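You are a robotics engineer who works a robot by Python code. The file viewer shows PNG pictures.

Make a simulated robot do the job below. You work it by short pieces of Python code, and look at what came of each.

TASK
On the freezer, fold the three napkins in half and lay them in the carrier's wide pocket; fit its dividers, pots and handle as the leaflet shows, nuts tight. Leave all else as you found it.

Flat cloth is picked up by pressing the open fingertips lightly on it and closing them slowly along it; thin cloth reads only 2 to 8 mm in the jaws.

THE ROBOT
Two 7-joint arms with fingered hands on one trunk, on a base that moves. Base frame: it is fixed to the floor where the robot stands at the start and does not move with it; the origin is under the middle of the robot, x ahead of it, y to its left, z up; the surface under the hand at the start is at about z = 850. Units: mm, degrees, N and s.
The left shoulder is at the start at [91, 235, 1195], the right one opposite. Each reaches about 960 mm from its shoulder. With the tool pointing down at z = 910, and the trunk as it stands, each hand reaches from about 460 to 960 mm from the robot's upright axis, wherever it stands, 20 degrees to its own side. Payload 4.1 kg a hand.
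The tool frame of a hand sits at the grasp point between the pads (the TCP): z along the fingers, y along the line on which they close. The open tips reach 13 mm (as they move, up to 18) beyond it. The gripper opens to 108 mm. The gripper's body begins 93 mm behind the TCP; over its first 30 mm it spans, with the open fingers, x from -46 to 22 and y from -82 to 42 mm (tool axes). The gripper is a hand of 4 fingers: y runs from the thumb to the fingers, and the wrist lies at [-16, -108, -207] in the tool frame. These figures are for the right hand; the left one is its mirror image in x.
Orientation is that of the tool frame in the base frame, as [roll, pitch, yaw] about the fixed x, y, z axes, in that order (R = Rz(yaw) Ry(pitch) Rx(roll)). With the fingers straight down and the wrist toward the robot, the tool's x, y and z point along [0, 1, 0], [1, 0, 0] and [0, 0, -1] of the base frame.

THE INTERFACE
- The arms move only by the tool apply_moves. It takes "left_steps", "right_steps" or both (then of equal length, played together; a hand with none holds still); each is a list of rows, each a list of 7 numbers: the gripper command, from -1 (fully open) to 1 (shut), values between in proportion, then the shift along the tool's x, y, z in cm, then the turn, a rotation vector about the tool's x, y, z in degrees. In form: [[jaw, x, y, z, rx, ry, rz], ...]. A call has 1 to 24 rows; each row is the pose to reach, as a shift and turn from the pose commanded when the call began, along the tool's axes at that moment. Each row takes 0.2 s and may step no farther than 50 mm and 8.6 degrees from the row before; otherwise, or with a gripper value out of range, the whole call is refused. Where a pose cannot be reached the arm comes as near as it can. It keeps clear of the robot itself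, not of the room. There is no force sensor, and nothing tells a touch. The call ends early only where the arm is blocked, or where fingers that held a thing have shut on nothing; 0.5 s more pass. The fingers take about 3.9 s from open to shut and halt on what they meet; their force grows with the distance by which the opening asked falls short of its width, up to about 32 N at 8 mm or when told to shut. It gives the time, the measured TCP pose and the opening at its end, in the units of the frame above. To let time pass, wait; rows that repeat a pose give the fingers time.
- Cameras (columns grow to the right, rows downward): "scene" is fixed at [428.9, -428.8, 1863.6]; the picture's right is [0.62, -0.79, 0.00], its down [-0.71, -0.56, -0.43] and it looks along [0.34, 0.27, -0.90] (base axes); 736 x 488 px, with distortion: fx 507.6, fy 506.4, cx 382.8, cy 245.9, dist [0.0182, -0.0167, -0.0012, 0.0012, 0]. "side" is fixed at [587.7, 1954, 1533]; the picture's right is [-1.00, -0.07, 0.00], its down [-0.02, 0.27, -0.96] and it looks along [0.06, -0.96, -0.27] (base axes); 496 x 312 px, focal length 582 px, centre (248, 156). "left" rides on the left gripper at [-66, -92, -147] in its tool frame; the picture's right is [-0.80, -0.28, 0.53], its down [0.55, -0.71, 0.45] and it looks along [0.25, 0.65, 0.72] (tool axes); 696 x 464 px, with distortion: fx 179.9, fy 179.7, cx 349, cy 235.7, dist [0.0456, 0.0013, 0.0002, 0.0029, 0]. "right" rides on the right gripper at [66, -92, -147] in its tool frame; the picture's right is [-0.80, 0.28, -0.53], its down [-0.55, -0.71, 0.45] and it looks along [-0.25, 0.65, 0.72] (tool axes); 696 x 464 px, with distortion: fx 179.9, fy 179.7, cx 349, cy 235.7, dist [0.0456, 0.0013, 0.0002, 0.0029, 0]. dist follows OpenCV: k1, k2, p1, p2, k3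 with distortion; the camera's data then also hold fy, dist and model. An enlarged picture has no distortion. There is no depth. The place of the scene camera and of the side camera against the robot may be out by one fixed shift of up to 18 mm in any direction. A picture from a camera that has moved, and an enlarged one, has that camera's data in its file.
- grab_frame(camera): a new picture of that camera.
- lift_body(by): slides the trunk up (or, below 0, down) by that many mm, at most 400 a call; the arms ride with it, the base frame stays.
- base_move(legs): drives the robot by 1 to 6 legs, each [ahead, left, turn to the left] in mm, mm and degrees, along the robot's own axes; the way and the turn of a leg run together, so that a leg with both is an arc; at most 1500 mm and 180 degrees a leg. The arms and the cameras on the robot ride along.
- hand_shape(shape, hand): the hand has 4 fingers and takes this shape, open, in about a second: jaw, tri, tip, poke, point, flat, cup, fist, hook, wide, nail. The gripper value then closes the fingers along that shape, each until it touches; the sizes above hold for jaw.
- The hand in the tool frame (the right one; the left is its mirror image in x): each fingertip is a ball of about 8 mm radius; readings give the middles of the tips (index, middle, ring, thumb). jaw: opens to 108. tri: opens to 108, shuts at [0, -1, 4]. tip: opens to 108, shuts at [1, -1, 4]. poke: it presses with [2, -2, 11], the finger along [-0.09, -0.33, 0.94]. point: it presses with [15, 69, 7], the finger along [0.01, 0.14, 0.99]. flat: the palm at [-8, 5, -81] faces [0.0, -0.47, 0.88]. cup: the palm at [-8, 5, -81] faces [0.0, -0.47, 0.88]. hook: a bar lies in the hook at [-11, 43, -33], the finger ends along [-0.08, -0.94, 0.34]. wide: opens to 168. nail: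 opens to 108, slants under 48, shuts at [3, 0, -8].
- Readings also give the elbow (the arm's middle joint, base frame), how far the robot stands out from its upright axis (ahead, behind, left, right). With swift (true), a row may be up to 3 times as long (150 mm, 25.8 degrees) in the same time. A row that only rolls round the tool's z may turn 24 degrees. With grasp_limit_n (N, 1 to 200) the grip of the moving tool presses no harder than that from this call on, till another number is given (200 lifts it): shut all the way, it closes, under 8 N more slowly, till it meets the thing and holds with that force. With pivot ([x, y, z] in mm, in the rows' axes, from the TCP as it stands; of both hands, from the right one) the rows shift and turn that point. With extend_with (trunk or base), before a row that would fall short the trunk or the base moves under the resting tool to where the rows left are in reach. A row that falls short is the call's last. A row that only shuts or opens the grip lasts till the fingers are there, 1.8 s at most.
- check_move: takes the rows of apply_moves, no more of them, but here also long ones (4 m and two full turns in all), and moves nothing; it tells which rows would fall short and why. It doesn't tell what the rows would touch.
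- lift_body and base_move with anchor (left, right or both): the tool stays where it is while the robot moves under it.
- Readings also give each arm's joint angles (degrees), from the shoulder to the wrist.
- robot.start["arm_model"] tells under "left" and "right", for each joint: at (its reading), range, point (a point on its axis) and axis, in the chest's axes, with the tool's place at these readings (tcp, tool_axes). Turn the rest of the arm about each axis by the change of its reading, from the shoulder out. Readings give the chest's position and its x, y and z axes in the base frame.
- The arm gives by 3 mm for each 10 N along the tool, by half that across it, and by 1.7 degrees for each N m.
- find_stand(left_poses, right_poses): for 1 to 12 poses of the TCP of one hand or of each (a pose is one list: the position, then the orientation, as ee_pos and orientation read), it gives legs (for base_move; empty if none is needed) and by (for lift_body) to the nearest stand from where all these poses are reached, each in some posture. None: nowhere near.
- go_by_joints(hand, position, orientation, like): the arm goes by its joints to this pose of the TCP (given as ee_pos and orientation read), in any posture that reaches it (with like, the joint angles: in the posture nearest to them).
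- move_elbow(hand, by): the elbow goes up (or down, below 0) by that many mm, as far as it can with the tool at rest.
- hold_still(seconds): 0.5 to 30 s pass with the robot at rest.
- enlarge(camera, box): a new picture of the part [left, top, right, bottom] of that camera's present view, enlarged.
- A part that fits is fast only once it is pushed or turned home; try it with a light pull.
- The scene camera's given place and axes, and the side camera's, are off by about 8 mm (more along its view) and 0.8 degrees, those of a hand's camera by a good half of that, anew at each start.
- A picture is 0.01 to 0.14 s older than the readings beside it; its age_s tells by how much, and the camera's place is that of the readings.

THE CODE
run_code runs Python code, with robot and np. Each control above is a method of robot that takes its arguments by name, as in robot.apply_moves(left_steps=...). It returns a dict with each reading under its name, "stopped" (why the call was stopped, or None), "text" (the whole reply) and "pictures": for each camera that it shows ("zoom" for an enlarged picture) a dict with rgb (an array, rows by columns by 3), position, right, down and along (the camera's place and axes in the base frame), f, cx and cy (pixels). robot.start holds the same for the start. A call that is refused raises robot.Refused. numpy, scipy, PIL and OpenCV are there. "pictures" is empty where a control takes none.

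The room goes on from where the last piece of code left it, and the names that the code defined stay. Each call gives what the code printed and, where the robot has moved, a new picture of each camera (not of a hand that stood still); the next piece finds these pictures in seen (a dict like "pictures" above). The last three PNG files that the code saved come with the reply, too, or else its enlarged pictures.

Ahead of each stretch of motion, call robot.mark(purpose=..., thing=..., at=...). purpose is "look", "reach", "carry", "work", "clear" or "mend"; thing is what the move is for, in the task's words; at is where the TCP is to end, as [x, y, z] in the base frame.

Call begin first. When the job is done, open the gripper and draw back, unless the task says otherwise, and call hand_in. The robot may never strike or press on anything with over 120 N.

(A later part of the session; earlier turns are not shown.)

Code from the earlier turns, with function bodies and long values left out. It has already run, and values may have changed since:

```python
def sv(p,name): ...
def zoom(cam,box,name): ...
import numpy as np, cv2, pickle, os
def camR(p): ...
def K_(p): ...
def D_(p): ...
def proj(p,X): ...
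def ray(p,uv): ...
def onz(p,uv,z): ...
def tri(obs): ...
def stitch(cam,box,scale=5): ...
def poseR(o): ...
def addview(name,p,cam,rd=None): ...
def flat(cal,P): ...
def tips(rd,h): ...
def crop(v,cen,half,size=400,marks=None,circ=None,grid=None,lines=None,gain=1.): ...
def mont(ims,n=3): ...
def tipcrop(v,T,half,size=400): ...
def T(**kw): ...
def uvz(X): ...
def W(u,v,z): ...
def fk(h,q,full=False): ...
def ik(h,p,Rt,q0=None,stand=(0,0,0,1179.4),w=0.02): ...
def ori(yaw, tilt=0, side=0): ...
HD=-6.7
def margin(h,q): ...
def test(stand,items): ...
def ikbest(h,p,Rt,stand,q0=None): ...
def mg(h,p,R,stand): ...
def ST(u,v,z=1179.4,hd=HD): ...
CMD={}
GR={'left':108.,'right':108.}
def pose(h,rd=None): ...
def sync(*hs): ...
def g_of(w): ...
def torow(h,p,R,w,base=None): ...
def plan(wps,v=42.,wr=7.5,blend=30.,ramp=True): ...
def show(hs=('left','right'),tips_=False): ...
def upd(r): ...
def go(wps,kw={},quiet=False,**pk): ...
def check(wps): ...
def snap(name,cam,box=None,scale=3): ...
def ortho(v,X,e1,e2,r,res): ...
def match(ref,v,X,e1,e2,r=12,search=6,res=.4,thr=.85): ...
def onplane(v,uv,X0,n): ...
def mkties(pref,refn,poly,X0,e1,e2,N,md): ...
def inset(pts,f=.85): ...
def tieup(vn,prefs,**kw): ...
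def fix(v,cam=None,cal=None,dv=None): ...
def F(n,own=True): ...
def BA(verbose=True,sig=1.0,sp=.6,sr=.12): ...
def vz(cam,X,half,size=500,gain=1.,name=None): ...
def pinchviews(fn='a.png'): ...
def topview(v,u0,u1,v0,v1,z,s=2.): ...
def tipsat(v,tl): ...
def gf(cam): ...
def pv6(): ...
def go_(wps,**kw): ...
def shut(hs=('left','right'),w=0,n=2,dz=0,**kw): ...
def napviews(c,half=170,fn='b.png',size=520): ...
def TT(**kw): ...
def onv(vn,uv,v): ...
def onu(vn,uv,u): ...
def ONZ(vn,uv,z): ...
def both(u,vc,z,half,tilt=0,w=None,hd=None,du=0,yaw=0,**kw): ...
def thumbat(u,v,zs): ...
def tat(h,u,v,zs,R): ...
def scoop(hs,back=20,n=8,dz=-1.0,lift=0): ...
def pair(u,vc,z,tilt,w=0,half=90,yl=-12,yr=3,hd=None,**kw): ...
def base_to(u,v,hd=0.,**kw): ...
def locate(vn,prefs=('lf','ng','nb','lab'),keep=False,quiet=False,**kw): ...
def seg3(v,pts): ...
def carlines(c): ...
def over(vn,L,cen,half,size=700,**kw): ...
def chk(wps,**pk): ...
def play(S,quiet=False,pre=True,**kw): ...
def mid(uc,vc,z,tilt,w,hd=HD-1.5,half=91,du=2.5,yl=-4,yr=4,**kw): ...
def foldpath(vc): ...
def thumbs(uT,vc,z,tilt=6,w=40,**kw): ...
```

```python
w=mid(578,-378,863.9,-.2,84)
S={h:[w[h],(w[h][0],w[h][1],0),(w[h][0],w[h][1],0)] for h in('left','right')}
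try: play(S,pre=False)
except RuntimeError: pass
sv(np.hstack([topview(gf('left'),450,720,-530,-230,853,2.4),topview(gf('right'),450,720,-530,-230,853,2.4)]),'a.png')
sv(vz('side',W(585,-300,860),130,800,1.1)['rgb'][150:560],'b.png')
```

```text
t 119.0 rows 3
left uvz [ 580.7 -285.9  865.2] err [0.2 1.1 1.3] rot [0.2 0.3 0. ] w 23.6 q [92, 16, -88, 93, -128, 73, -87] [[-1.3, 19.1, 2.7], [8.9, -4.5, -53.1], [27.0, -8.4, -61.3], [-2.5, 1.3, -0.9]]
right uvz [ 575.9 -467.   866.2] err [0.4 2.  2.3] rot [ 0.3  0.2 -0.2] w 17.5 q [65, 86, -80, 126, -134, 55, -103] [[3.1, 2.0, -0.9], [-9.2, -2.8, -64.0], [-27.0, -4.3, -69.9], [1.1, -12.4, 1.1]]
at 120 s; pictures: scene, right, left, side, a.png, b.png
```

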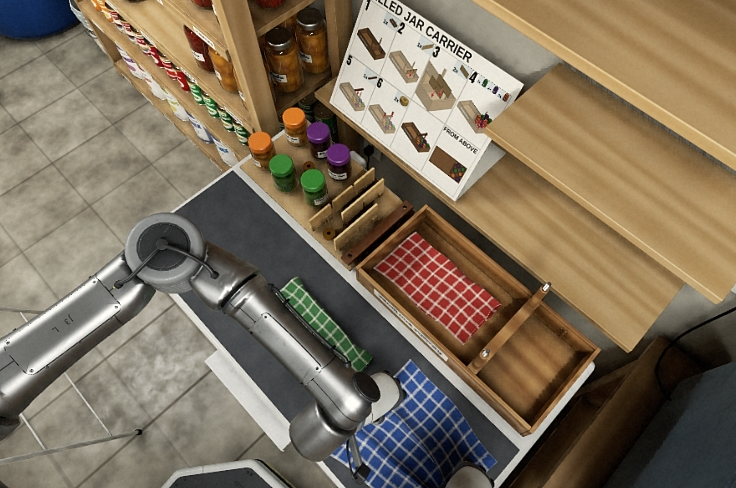

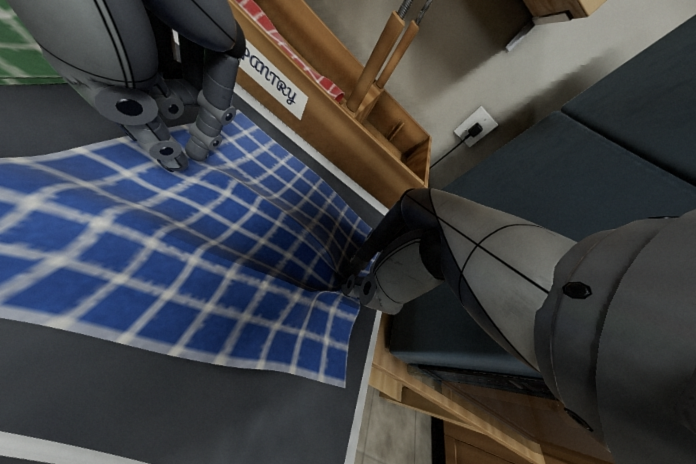

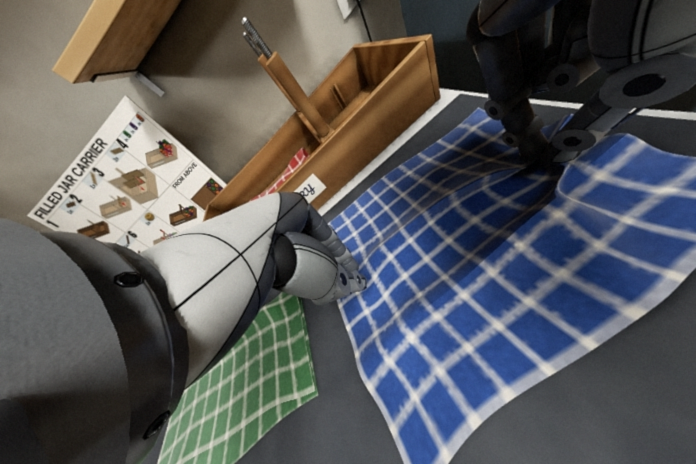

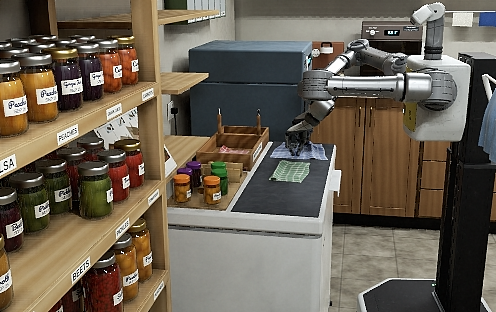

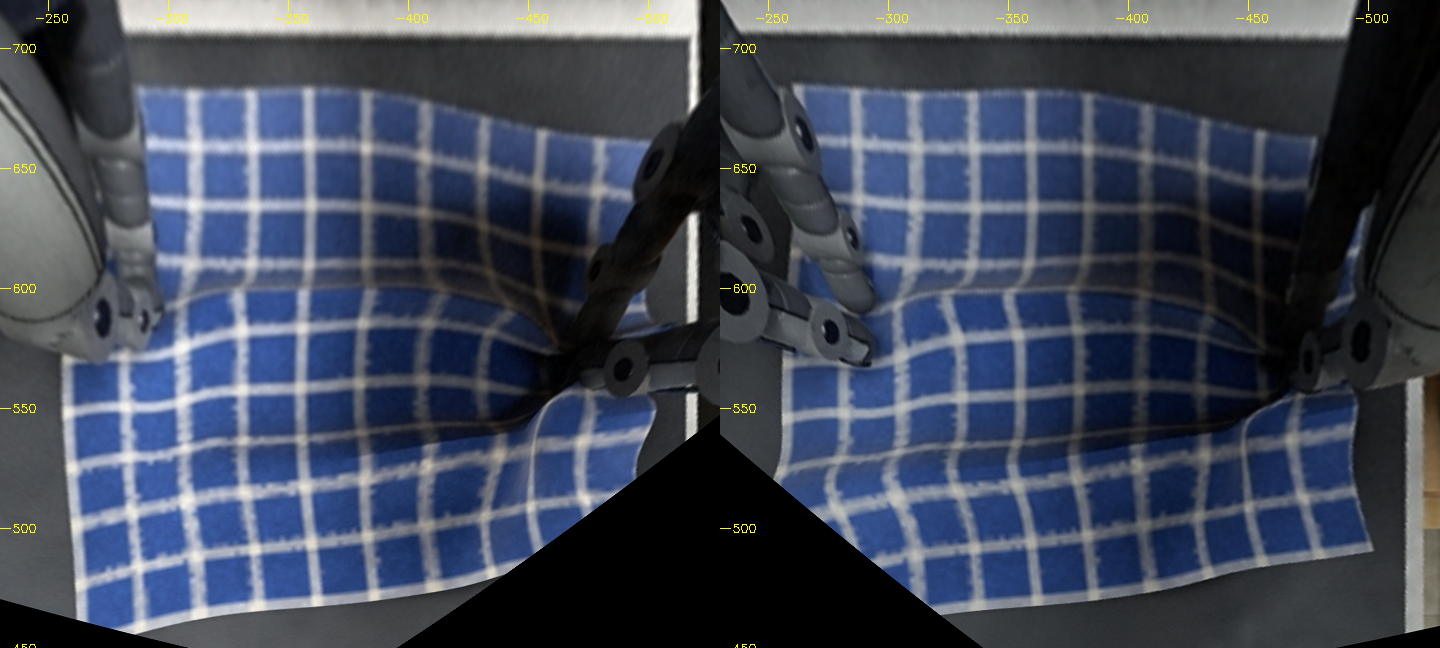

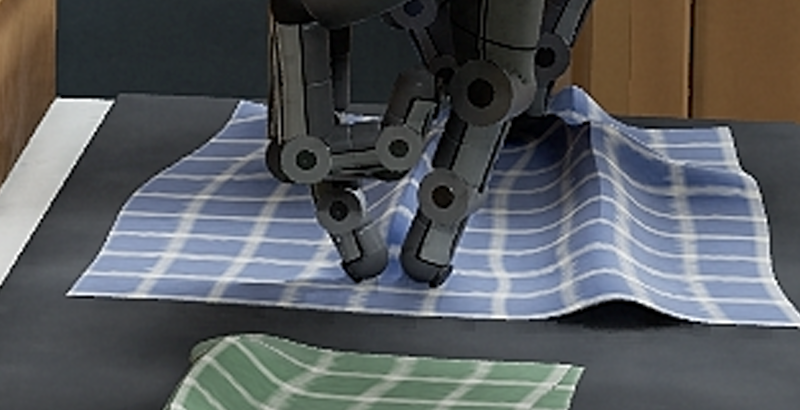

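```python
pl,pr=pose('left')[0],pose('right')[0]
sv(mont([vz('left',pr+[0,15,0],70,520,2.)['rgb'],vz('right',pr,55,520,2.)['rgb'],vz('right',pl+[0,-25,0],70,520,1.5)['rgb']],3),'a.png')
```

```text
at 120 s; pictures: a.png
```

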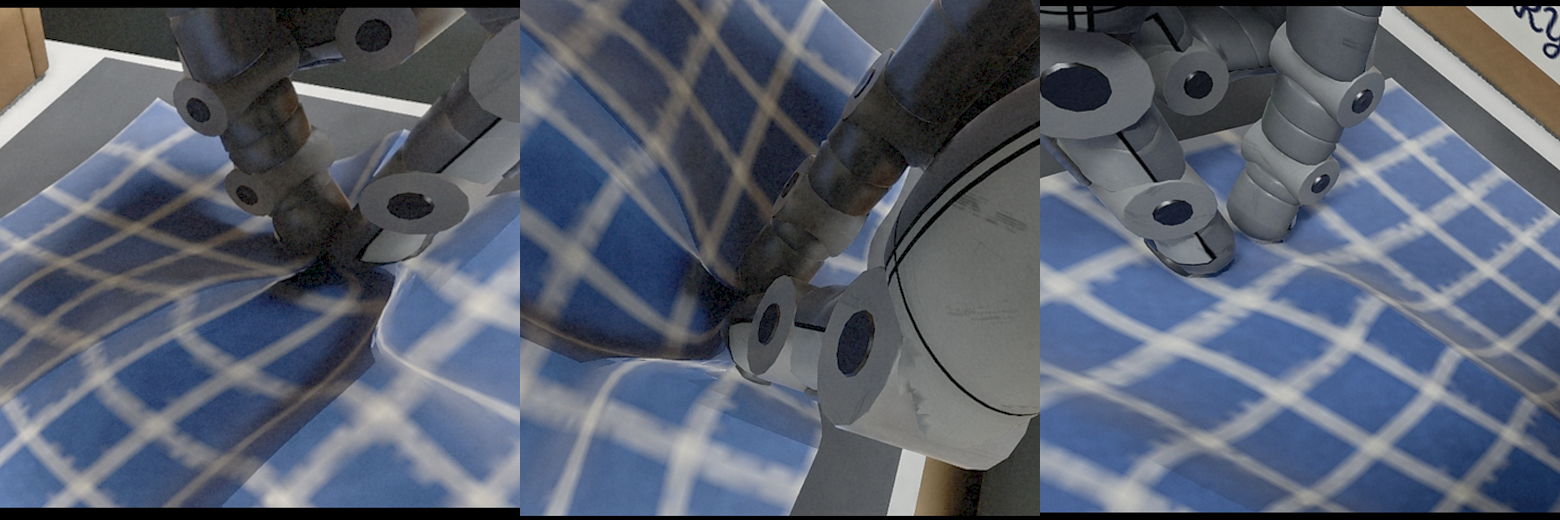

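```python
robot.mark(purpose='mend',thing='blue napkin',at=W(575,-287,890).tolist())
GR['left']=22.
pl,Rl=CMD['left']; pr,Rr_=CMD['right']
r=go_([dict(left=(pl+[0,0,10],Rl,30),right=(pr+W(0,1,12),Rr_,0),v=10,b=4),dict(left=(pl+W(-6,0,28),Rl,84),right=(pr+W(0,6,45),Rr_,0),v=10)])
sv(np.hstack([topview(gf('left'),450,720,-530,-230,856,2.4),topview(gf('right'),450,720,-530,-230,856,2.4)]),'a.png')
sv(vz('side',W(585,-300,870),130,800,1.1)['rgb'][150:560],'b.png')
```

```text
t 123.0 rows 12
left uvz [ 574.7 -286.9  892.4] err [0.2 0.1 0.5] rot [0.2 0.3 0. ] w 54.0 q [94, 18, -87, 95, -125, 74, -87] [[0.5, 37.4, 4.6], [8.0, -4.1, -51.7], [26.9, -8.1, -60.6], [3.7, -35.9, 3.6]]
right uvz [ 575.3 -462.2  909. ] err [-0.2  0.8  0.1] rot [ 0.1  0.3 -0.2] w 0.0 q [69, 89, -78, 127, -127, 58, -106] [[3.8, -4.1, 0.8], [-9.2, -2.8, -64.0], [-27.0, -4.3, -69.9], [0.3, -14.8, 4.6]]
at 123 s; pictures: scene, right, left, side, a.png, b.png
```

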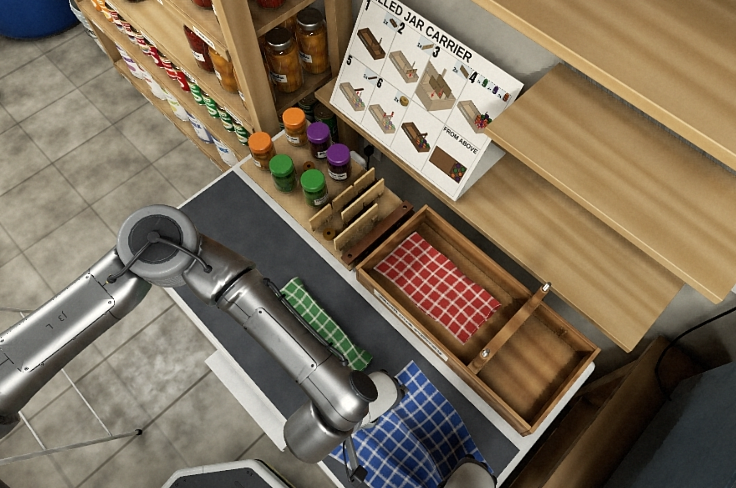

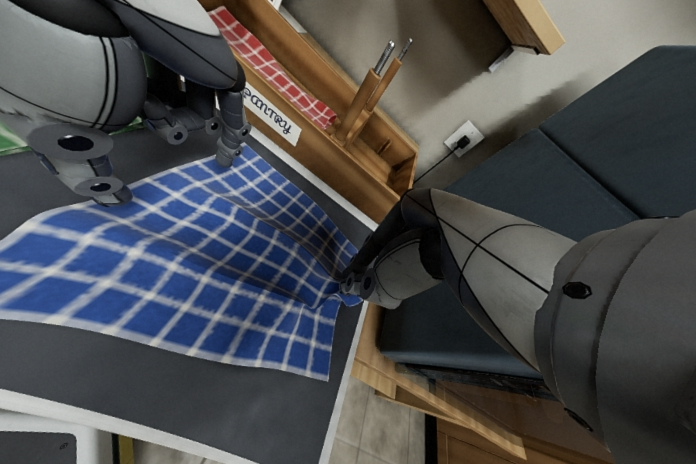

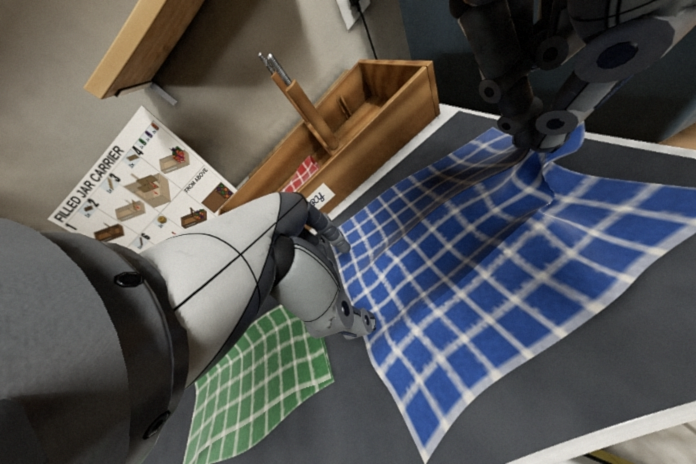

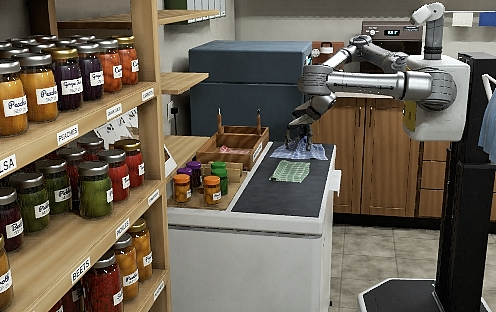

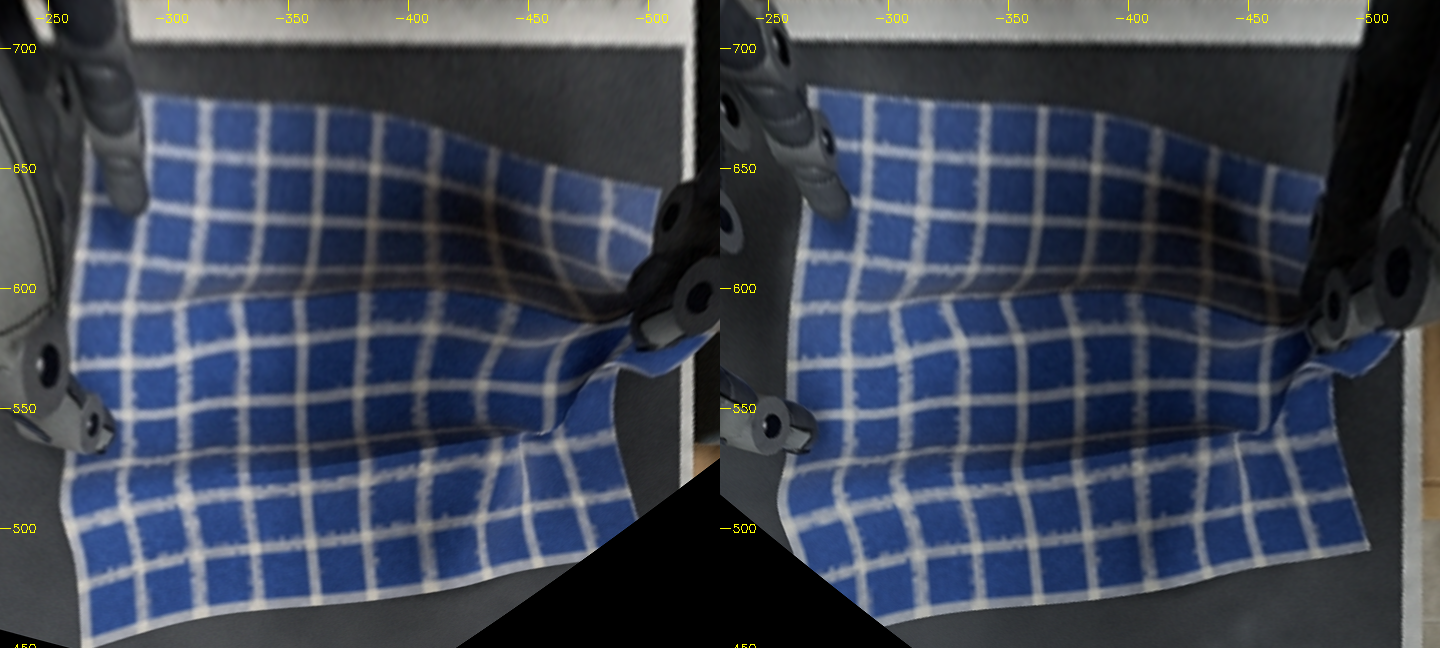

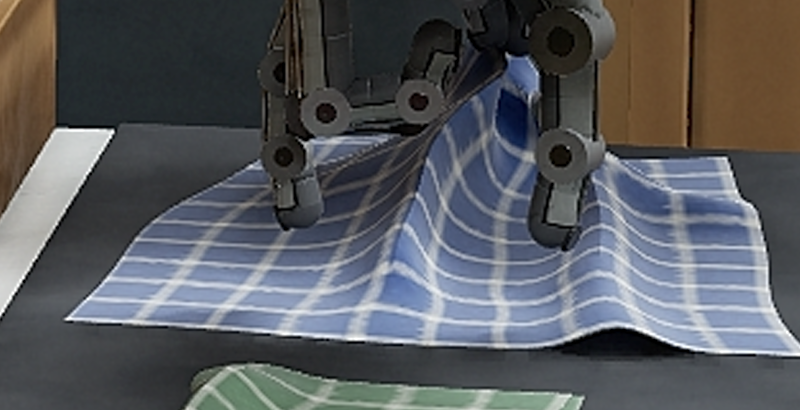

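```python
robot.mark(purpose='reach',thing='blue napkin',at=W(590,-298,864).tolist())
GR['left']=70.
RLb=ori(HD-9,.3)
r=go([dict(left=(W(590,-298,884),RLb,52),v=10,b=4),dict(left=(W(590,-298,864.2),RLb,52),v=7)])
shut(['left'],n=2)
pl=pose('left')[0]
sv(np.hstack([vz('side',pl,60,420,1.3)['rgb'],vz('right',pl+[0,-15,0],60,420,1.5)['rgb']]),'a.png')
```

```text
t 125.2 rows 7
left uvz [ 589.5 -297.8  866.3] err [-0.5  0.2  2.1] rot [-0.2  0.1 -0.1] w 50.9 q [92, 16, -88, 91, -128, 69, -91] [[-0.8, 32.4, 4.6], [8.0, -4.1, -51.7], [26.9, -8.1, -60.6], [2.7, -34.1, 2.8]]
t 128.9 rows 2
left uvz [ 590.1 -297.6  864.5] err [0.1 0.4 0.3] rot [-0.2  0.2 -0.1] w 19.8 q [92, 16, -88, 91, -128, 69, -91] [[-1.2, 13.8, 2.0], [8.7, -4.9, -58.8], [26.8, -6.7, -66.9], [-3.6, 0.3, -1.0]]
at 129 s; pictures: scene, left, side, a.png
```

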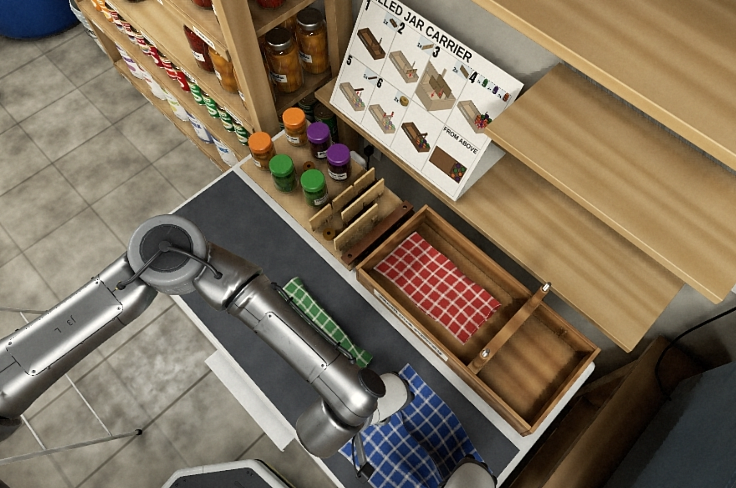

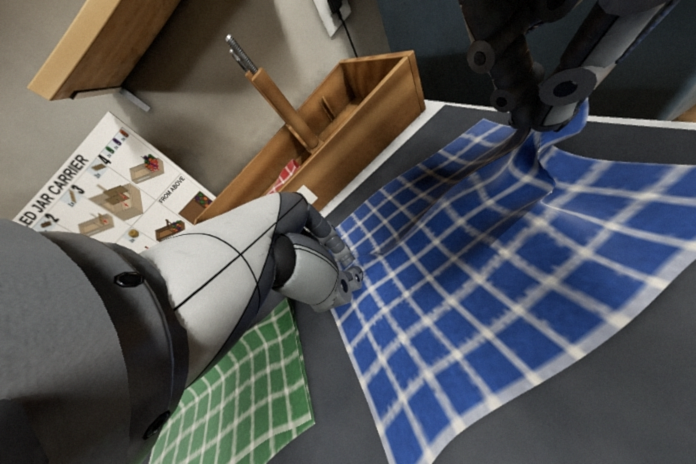

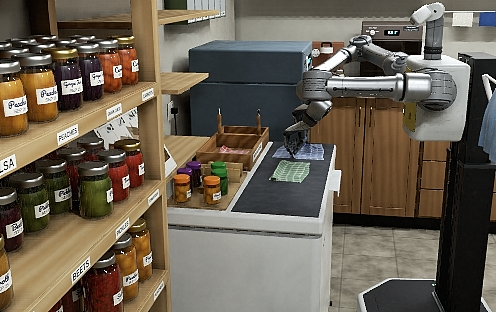

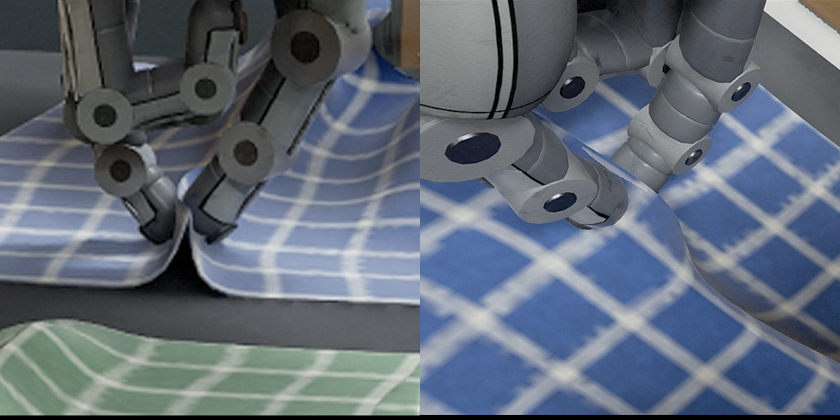

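```python
robot.mark(purpose='work',thing='blue napkin',at=W(505,-290,1020).tolist())
def midb(u,z,tilt,w,**kw): return mid(u,-378,z,tilt,w,hd=HD,half=87,du=0,yl=-8,yr=7,**kw)
r=go([dict(left=(W(586,-294,905),RLb,0),right=(W(575,-463,925),CMD['right'][1],0),v=14,b=12),midb(550,985,-4,0,v=28,b=22),midb(500,1020,-8,0,v=28)])
c=W(505,-378,950)
sv(np.hstack([vz('left',c,170,520,1.3)['rgb'],vz('right',c,170,520,1.3)['rgb'],vz('side',W(505,-290,940),110,520,1.2)['rgb']]),'a.png')
```

```text
t 131.4 rows 10
left uvz [ 500.4 -290.6 1021.1] err [0.4 0.4 1.1] rot [ 0.   0.3 -0. ] w 14.4 q [103, 23, -76, 102, -106, 82, -92] [[-1.8, 14.6, 2.0], [9.4, -3.1, -64.8], [27.1, -4.1, -70.8], [-2.8, 2.2, -0.8]]
right uvz [ 499.9 -464.3 1019.6] err [-0.1  0.7 -0.4] rot [ 0.3  0.1 -0.3] w 0.0 q [81, 101, -75, 133, -100, 64, -123] [[4.3, -3.9, 1.9], [-9.2, -2.8, -64.0], [-27.0, -4.3, -69.9], [-0.1, -13.9, 4.3]]
at 134 s; pictures: scene, right, left, side, a.png
```

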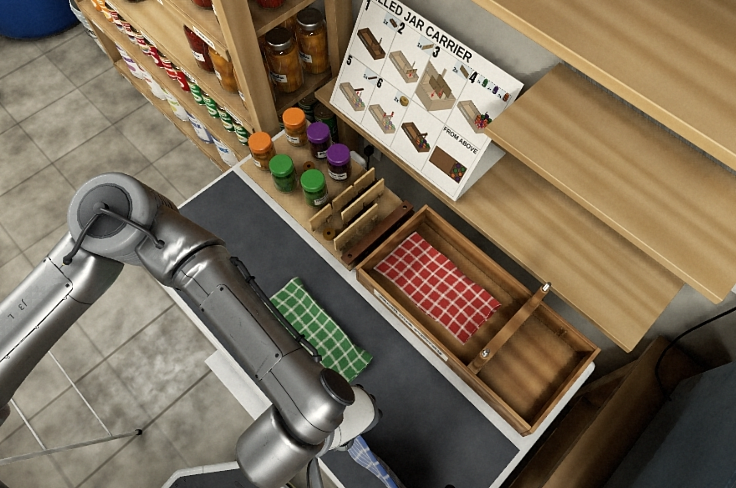

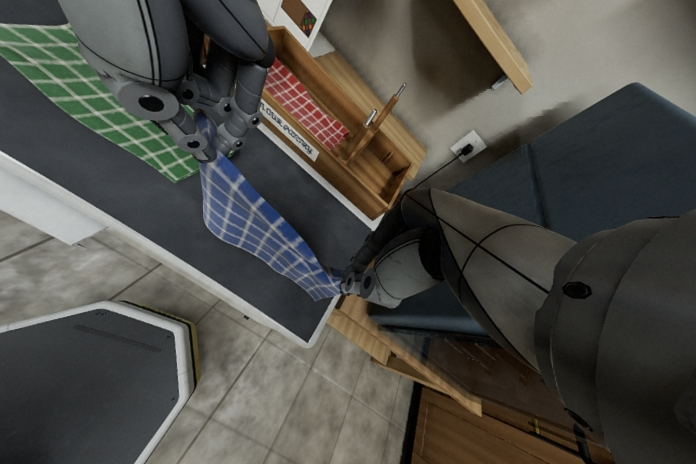

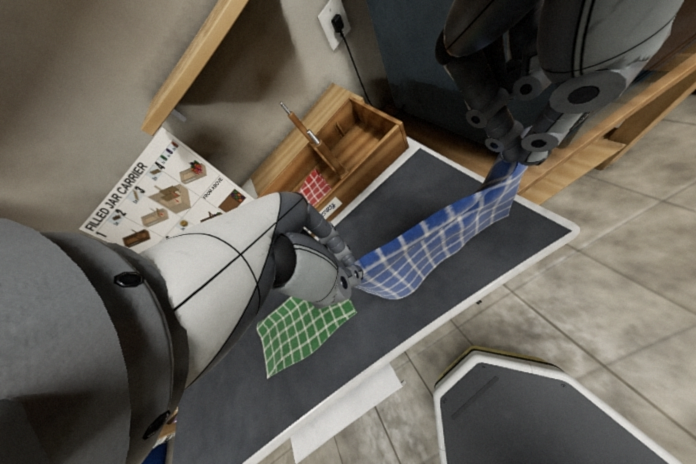

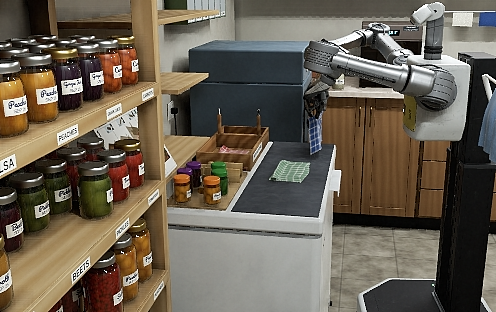

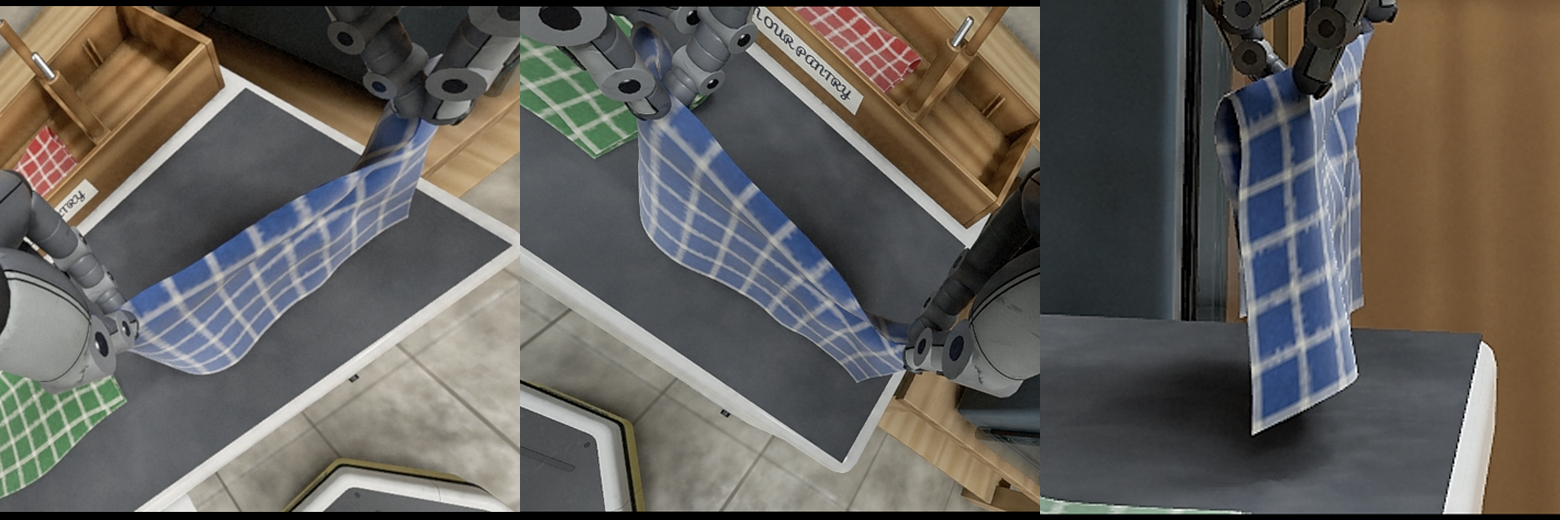

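```python
robot.mark(purpose='work',thing='blue napkin',at=W(630,-290,880).tolist())
def midb(u,z,tilt,w,**kw): return mid(u,-378,z,tilt,w,hd=HD,half=88,du=0,yl=0,yr=6,**kw)
r=go([midb(494,1000,-8,0,v=16,b=10),midb(632,880,-15,0,v=20)])
sv(np.hstack([topview(gf('left'),450,690,-530,-230,853,2.4),topview(gf('right'),450,690,-530,-230,853,2.4)]),'a.png')
sv(vz('side',W(570,-300,870),130,800,1.1)['rgb'][150:560],'b.png')
```

```text
t 136.4 rows 12
left uvz [ 631.9 -290.1  879.4] err [-0.1 -0.1 -0.6] rot [-0.   0.3  0.2] w 11.4 q [91, 14, -84, 71, -108, 72, -108] [[-1.1, 13.9, 2.8], [9.4, -3.1, -64.8], [27.1, -4.1, -70.8], [-3.3, 3.7, 0.4]]
right uvz [ 632.  -465.2  880. ] err [-0.   0.8  0. ] rot [ 0.2  0.1 -0.3] w 0.0 q [71, 80, -83, 103, -104, 56, -133] [[4.3, -3.9, 1.9], [-9.2, -2.8, -64.0], [-27.0, -4.3, -69.9], [-0.1, -13.9, 4.3]]
at 136 s; pictures: scene, right, left, side, a.png, b.png
```

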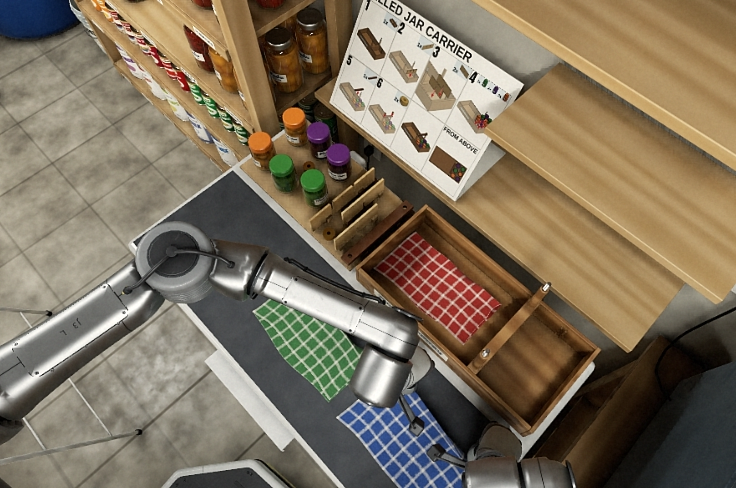

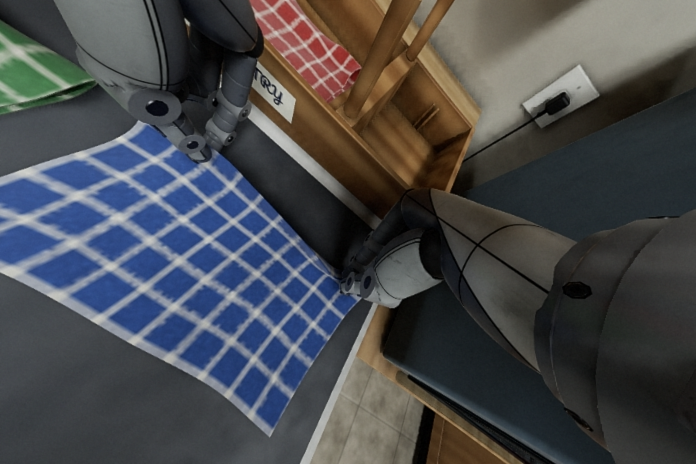

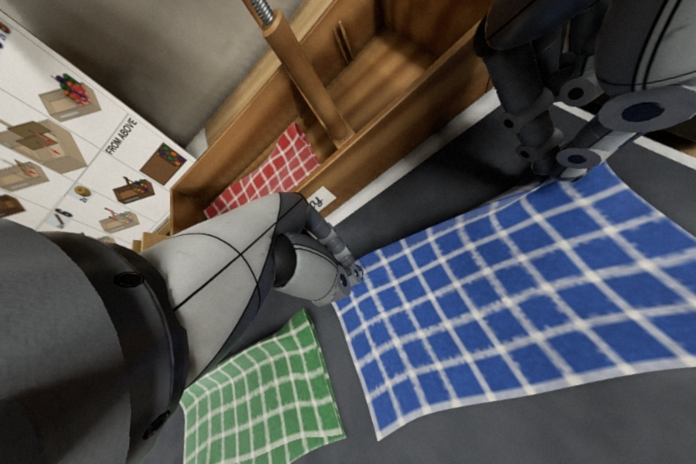

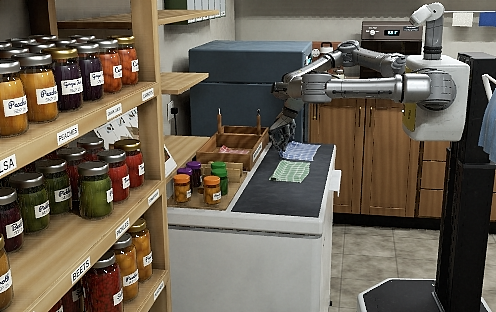

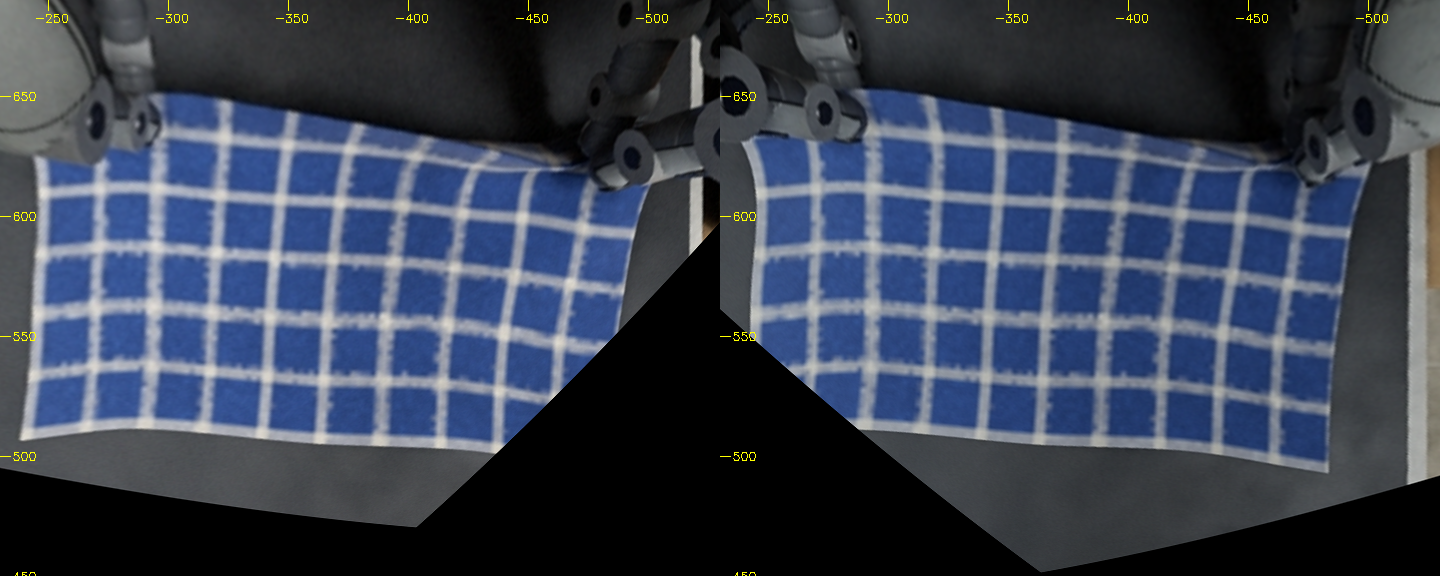

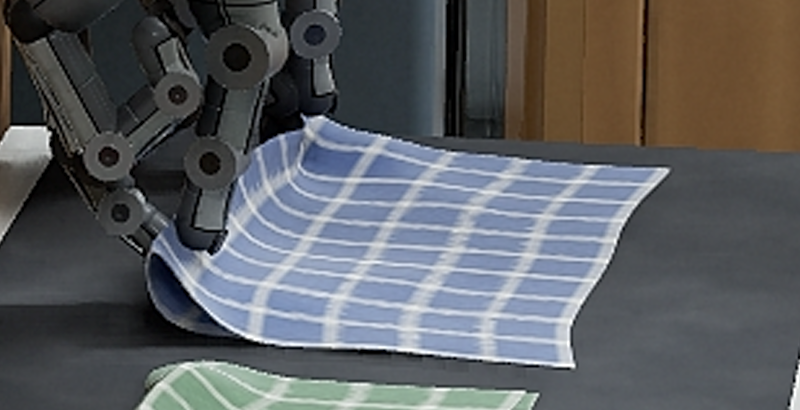

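```python
robot.mark(purpose='work',thing='blue napkin',at=W(675,-280,870).tolist())
shut(w=24,n=1)
def thb(uT,z,tilt=10,w=40,**kw): return mid(uT+24,-370,z,tilt,w,hd=HD-3,half=92,du=7,yl=-2,yr=4,**kw)
r=go([mid(634,-376,894,-6,34,hd=HD,half=89,du=2,yl=0,yr=6,v=10,b=6),thb(597,892,v=10,b=6),thb(597,870.3,v=7,b=0),thb(644,870.3,v=8)])
sv(np.hstack([topview(gf('left'),490,710,-530,-230,853,2.4),topview(gf('right'),490,710,-530,-230,853,2.4)]),'a.png')
sv(vz('side',W(610,-300,870),130,800,1.1)['rgb'][150:560],'b.png')
```

```text
t 137.6 rows 1
left uvz [ 632.  -289.6  879.6] err [ 0.   0.4 -0.4] rot [-0.   0.2  0.2] w 25.8 q [91, 14, -84, 71, -108, 72, -108] [[-0.1, 19.8, 3.6], [8.5, -3.9, -51.7], [27.2, -8.0, -59.9], [0.7, -21.0, 3.4]]
right uvz [ 632.  -466.   879.8] err [-0.  -0.  -0.2] rot [ 0.1  0.1 -0.1] w 21.7 q [71, 80, -83, 104, -104, 56, -133] [[0.0, 19.0, 4.8], [-8.7, -3.5, -51.3], [-27.3, -7.9, -59.7], [-1.1, -20.9, 3.3]]
t 140.9 rows 14
left uvz [ 674.5 -277.3  871.5] err [-0.5  0.7  1.2] rot [ 0.1  0.6 -0.1] w 39.1 q [93, 16, -92, 84, -135, 64, -88] [[0.3, 27.7, 3.0], [8.9, -3.6, -51.2], [27.2, -8.0, -59.9], [1.6, -28.1, 2.6]]
right uvz [ 660.3 -461.8  870.9] err [-0.7  0.2  0.6] rot [-0.   0.2 -0.1] w 39.5 q [65, 81, -79, 118, -144, 54, -98] [[-0.1, 27.3, 3.3], [-8.7, -3.5, -51.3], [-27.3, -7.9, -59.7], [-1.9, -25.6, 2.0]]
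at 141 s; pictures: scene, right, left, side, a.png, b.png
```

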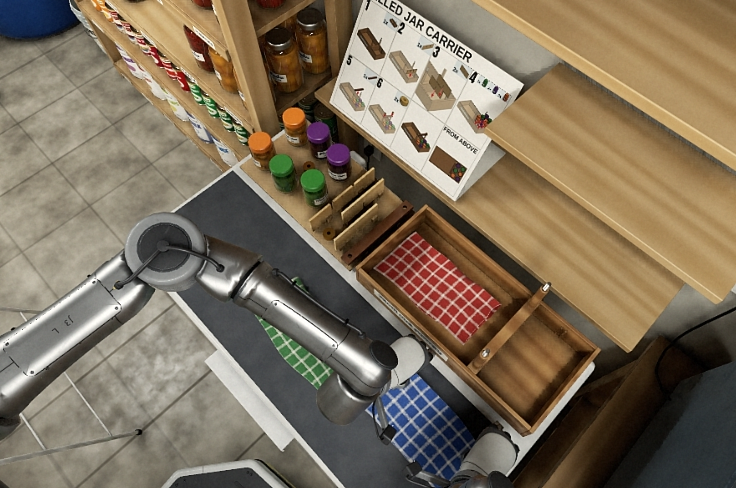

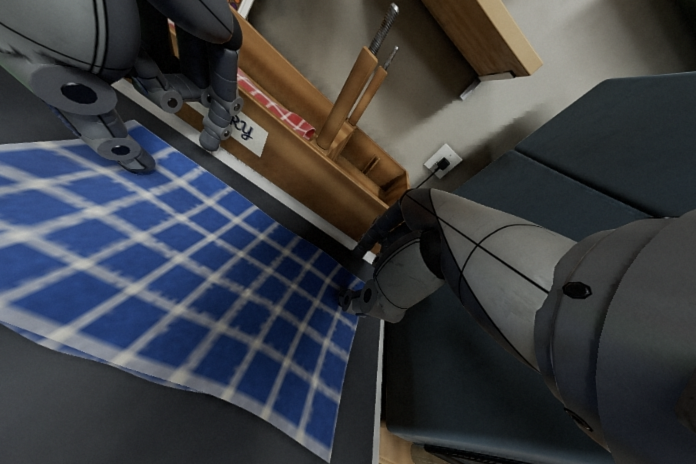

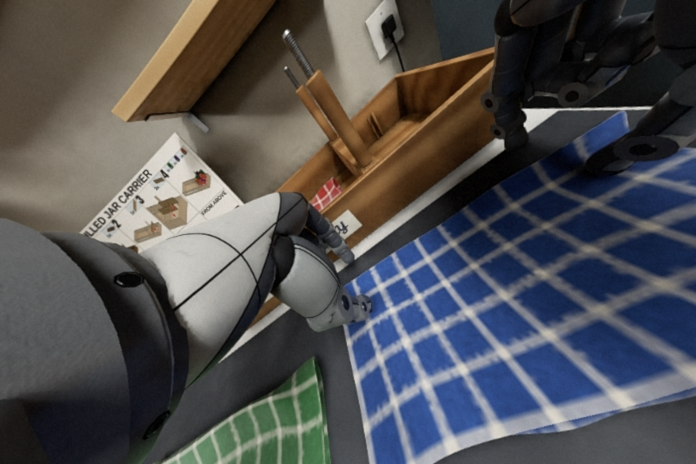

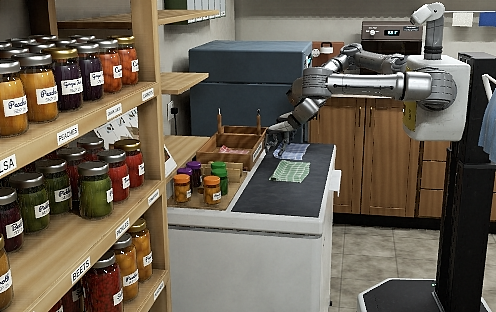

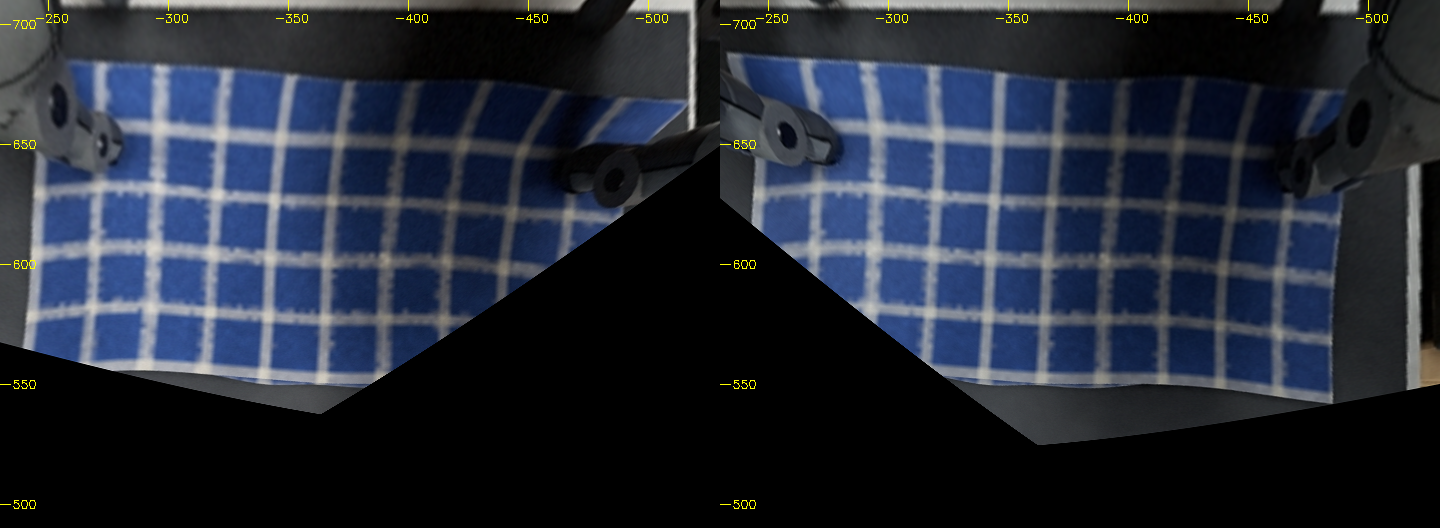

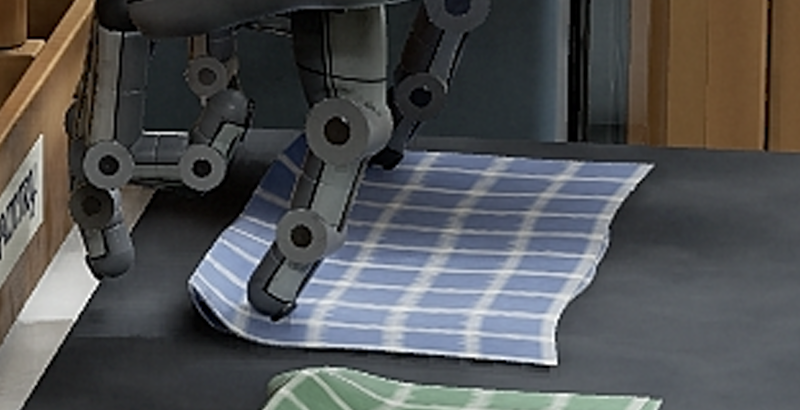

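```python
robot.mark(purpose='reach',thing='blue napkin',at=W(655,-278,870).tolist())
def sweep(hs,tilts,back=18,z0=868.3,z1=870.,n=8):
    S={}
    for h in hs:
        p,R=CMD[h]; y=R[:,1]*[1,1,0]; y/=np.linalg.norm(y); yaw=np.degrees(np.arctan2(y[1],y[0])); t0=np.degrees(np.arcsin(R[2,1])); S[h]=[]
        for i in range(n):
            a=min(1,(i+1)/2); b=min(1,(i+1)/(n-1)); q=p-y*back*b; q[2]=p[2]+(z0-p[2])*a+(z1-z0)*max(0,(i+1)/n-.5)*2
            S[h].append((q,ori(yaw,t0+(tilts-t0)*a),0))
        S[h].append(S[h][-1])
    try: return play(S)
    except RuntimeError: pass
sweep(['left','right'],3)
pl,pr=pose('left')[0],pose('right')[0]
sv(mont([vz('side',pl,60,420,1.3)['rgb'],vz('right',pl+[0,-15,0],60,420,1.5)['rgb'],vz('left',pr+[0,15,0],60,420,1.8)['rgb']],3),'a.png')
```

```text
t 143.2 rows 9
left uvz [ 656.5 -275.5  869.6] err [-0.5  0.9 -0.4] rot [0.1 0.2 0. ] w 0.0 q [93, 17, -91, 83, -127, 64, -93] [[-1.5, 8.2, 5.0], [8.9, -3.6, -51.2], [27.2, -8.0, -59.9], [-2.0, -5.3, 4.8]]
right uvz [ 642.9 -462.   869.7] err [-0.1  0.3 -0.3] rot [ 0.2 -0.1 -0.1] w 0.0 q [67, 81, -80, 116, -134, 54, -104] [[1.6, 5.3, 4.8], [-8.6, -4.3, -54.7], [-27.2, -8.1, -62.7], [1.0, -8.9, 4.3]]
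at 146 s; pictures: scene, right, left, side, a.png
```

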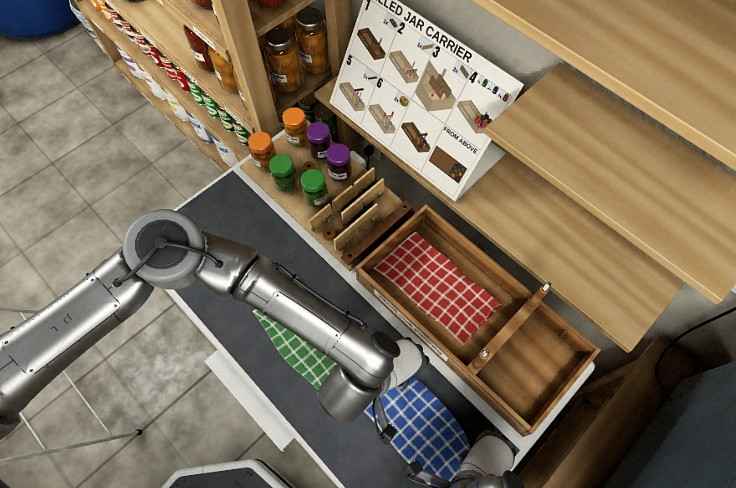

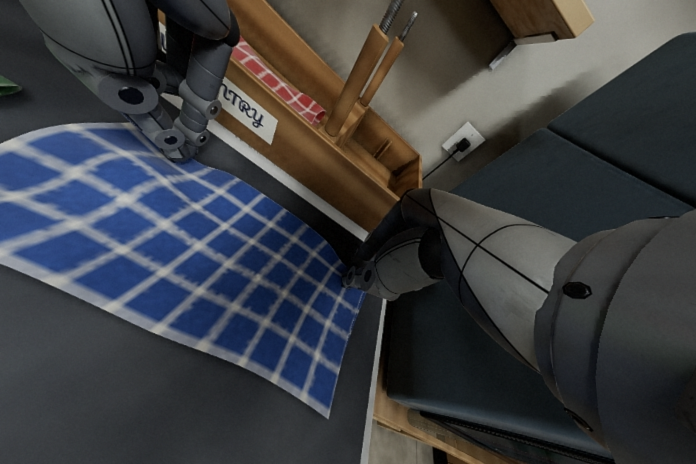

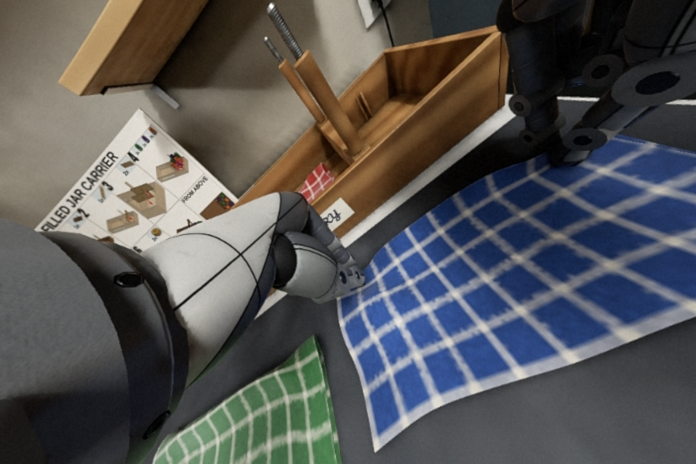

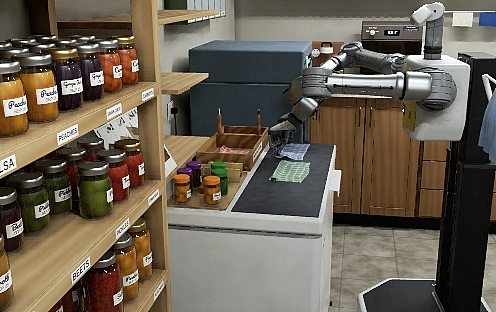

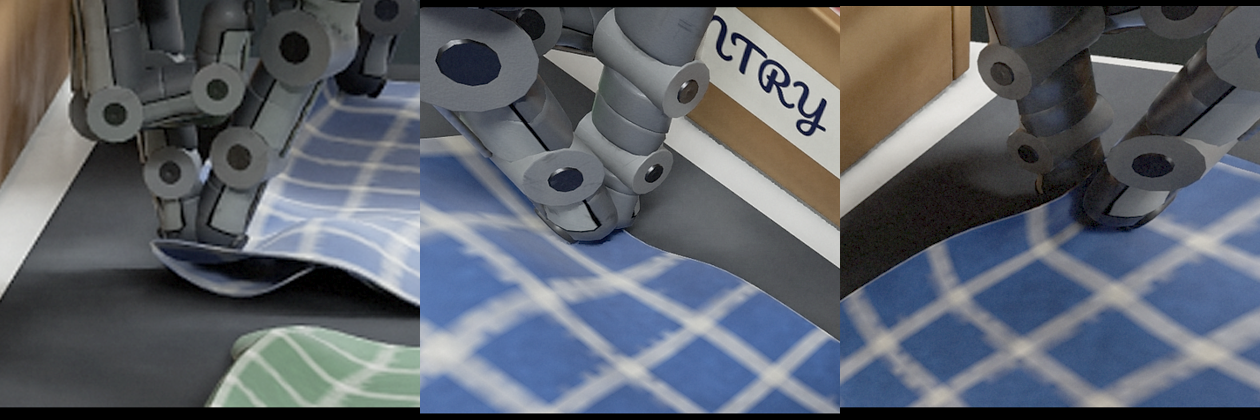

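```python
robot.mark(purpose='carry',thing='blue napkin',at=W(880,-110,885).tolist())
r=go_([dict(left=(CMD['left'][0]+W(-4,0,22),CMD['left'][1],0),right=(CMD['right'][0]+W(-2,0,28),CMD['right'][1],0),v=10)])
pl,pr=pose('left')[0],pose('right')[0]
sv(mont([vz('side',pl,70,420,1.3)['rgb'],vz('right',pl+[0,-15,-10],70,420,1.5)['rgb'],vz('left',pr+[0,15,0],70,420,1.8)['rgb']],3),'a.png')
```

```text
t 148.5 rows 4
left uvz [ 652.7 -275.6  891.8] err [-0.4  0.8 -0.2] rot [0.1 0.1 0. ] w 0.0 q [95, 18, -89, 85, -126, 66, -94] [[-4.0, 4.6, 5.3], [8.9, -1.1, -67.0], [26.8, -3.9, -72.6], [-2.2, -6.1, 1.9]]
right uvz [ 641.3 -461.9  897.4] err [ 0.3  0.4 -0.6] rot [ 0.2 -0.1 -0.1] w 0.0 q [70, 83, -80, 118, -130, 55, -106] [[1.6, 5.3, 4.8], [-9.0, -3.6, -63.8], [-27.6, -3.8, -71.1], [0.6, -7.3, 4.4]]
at 149 s; pictures: scene, right, left, side, a.png
```

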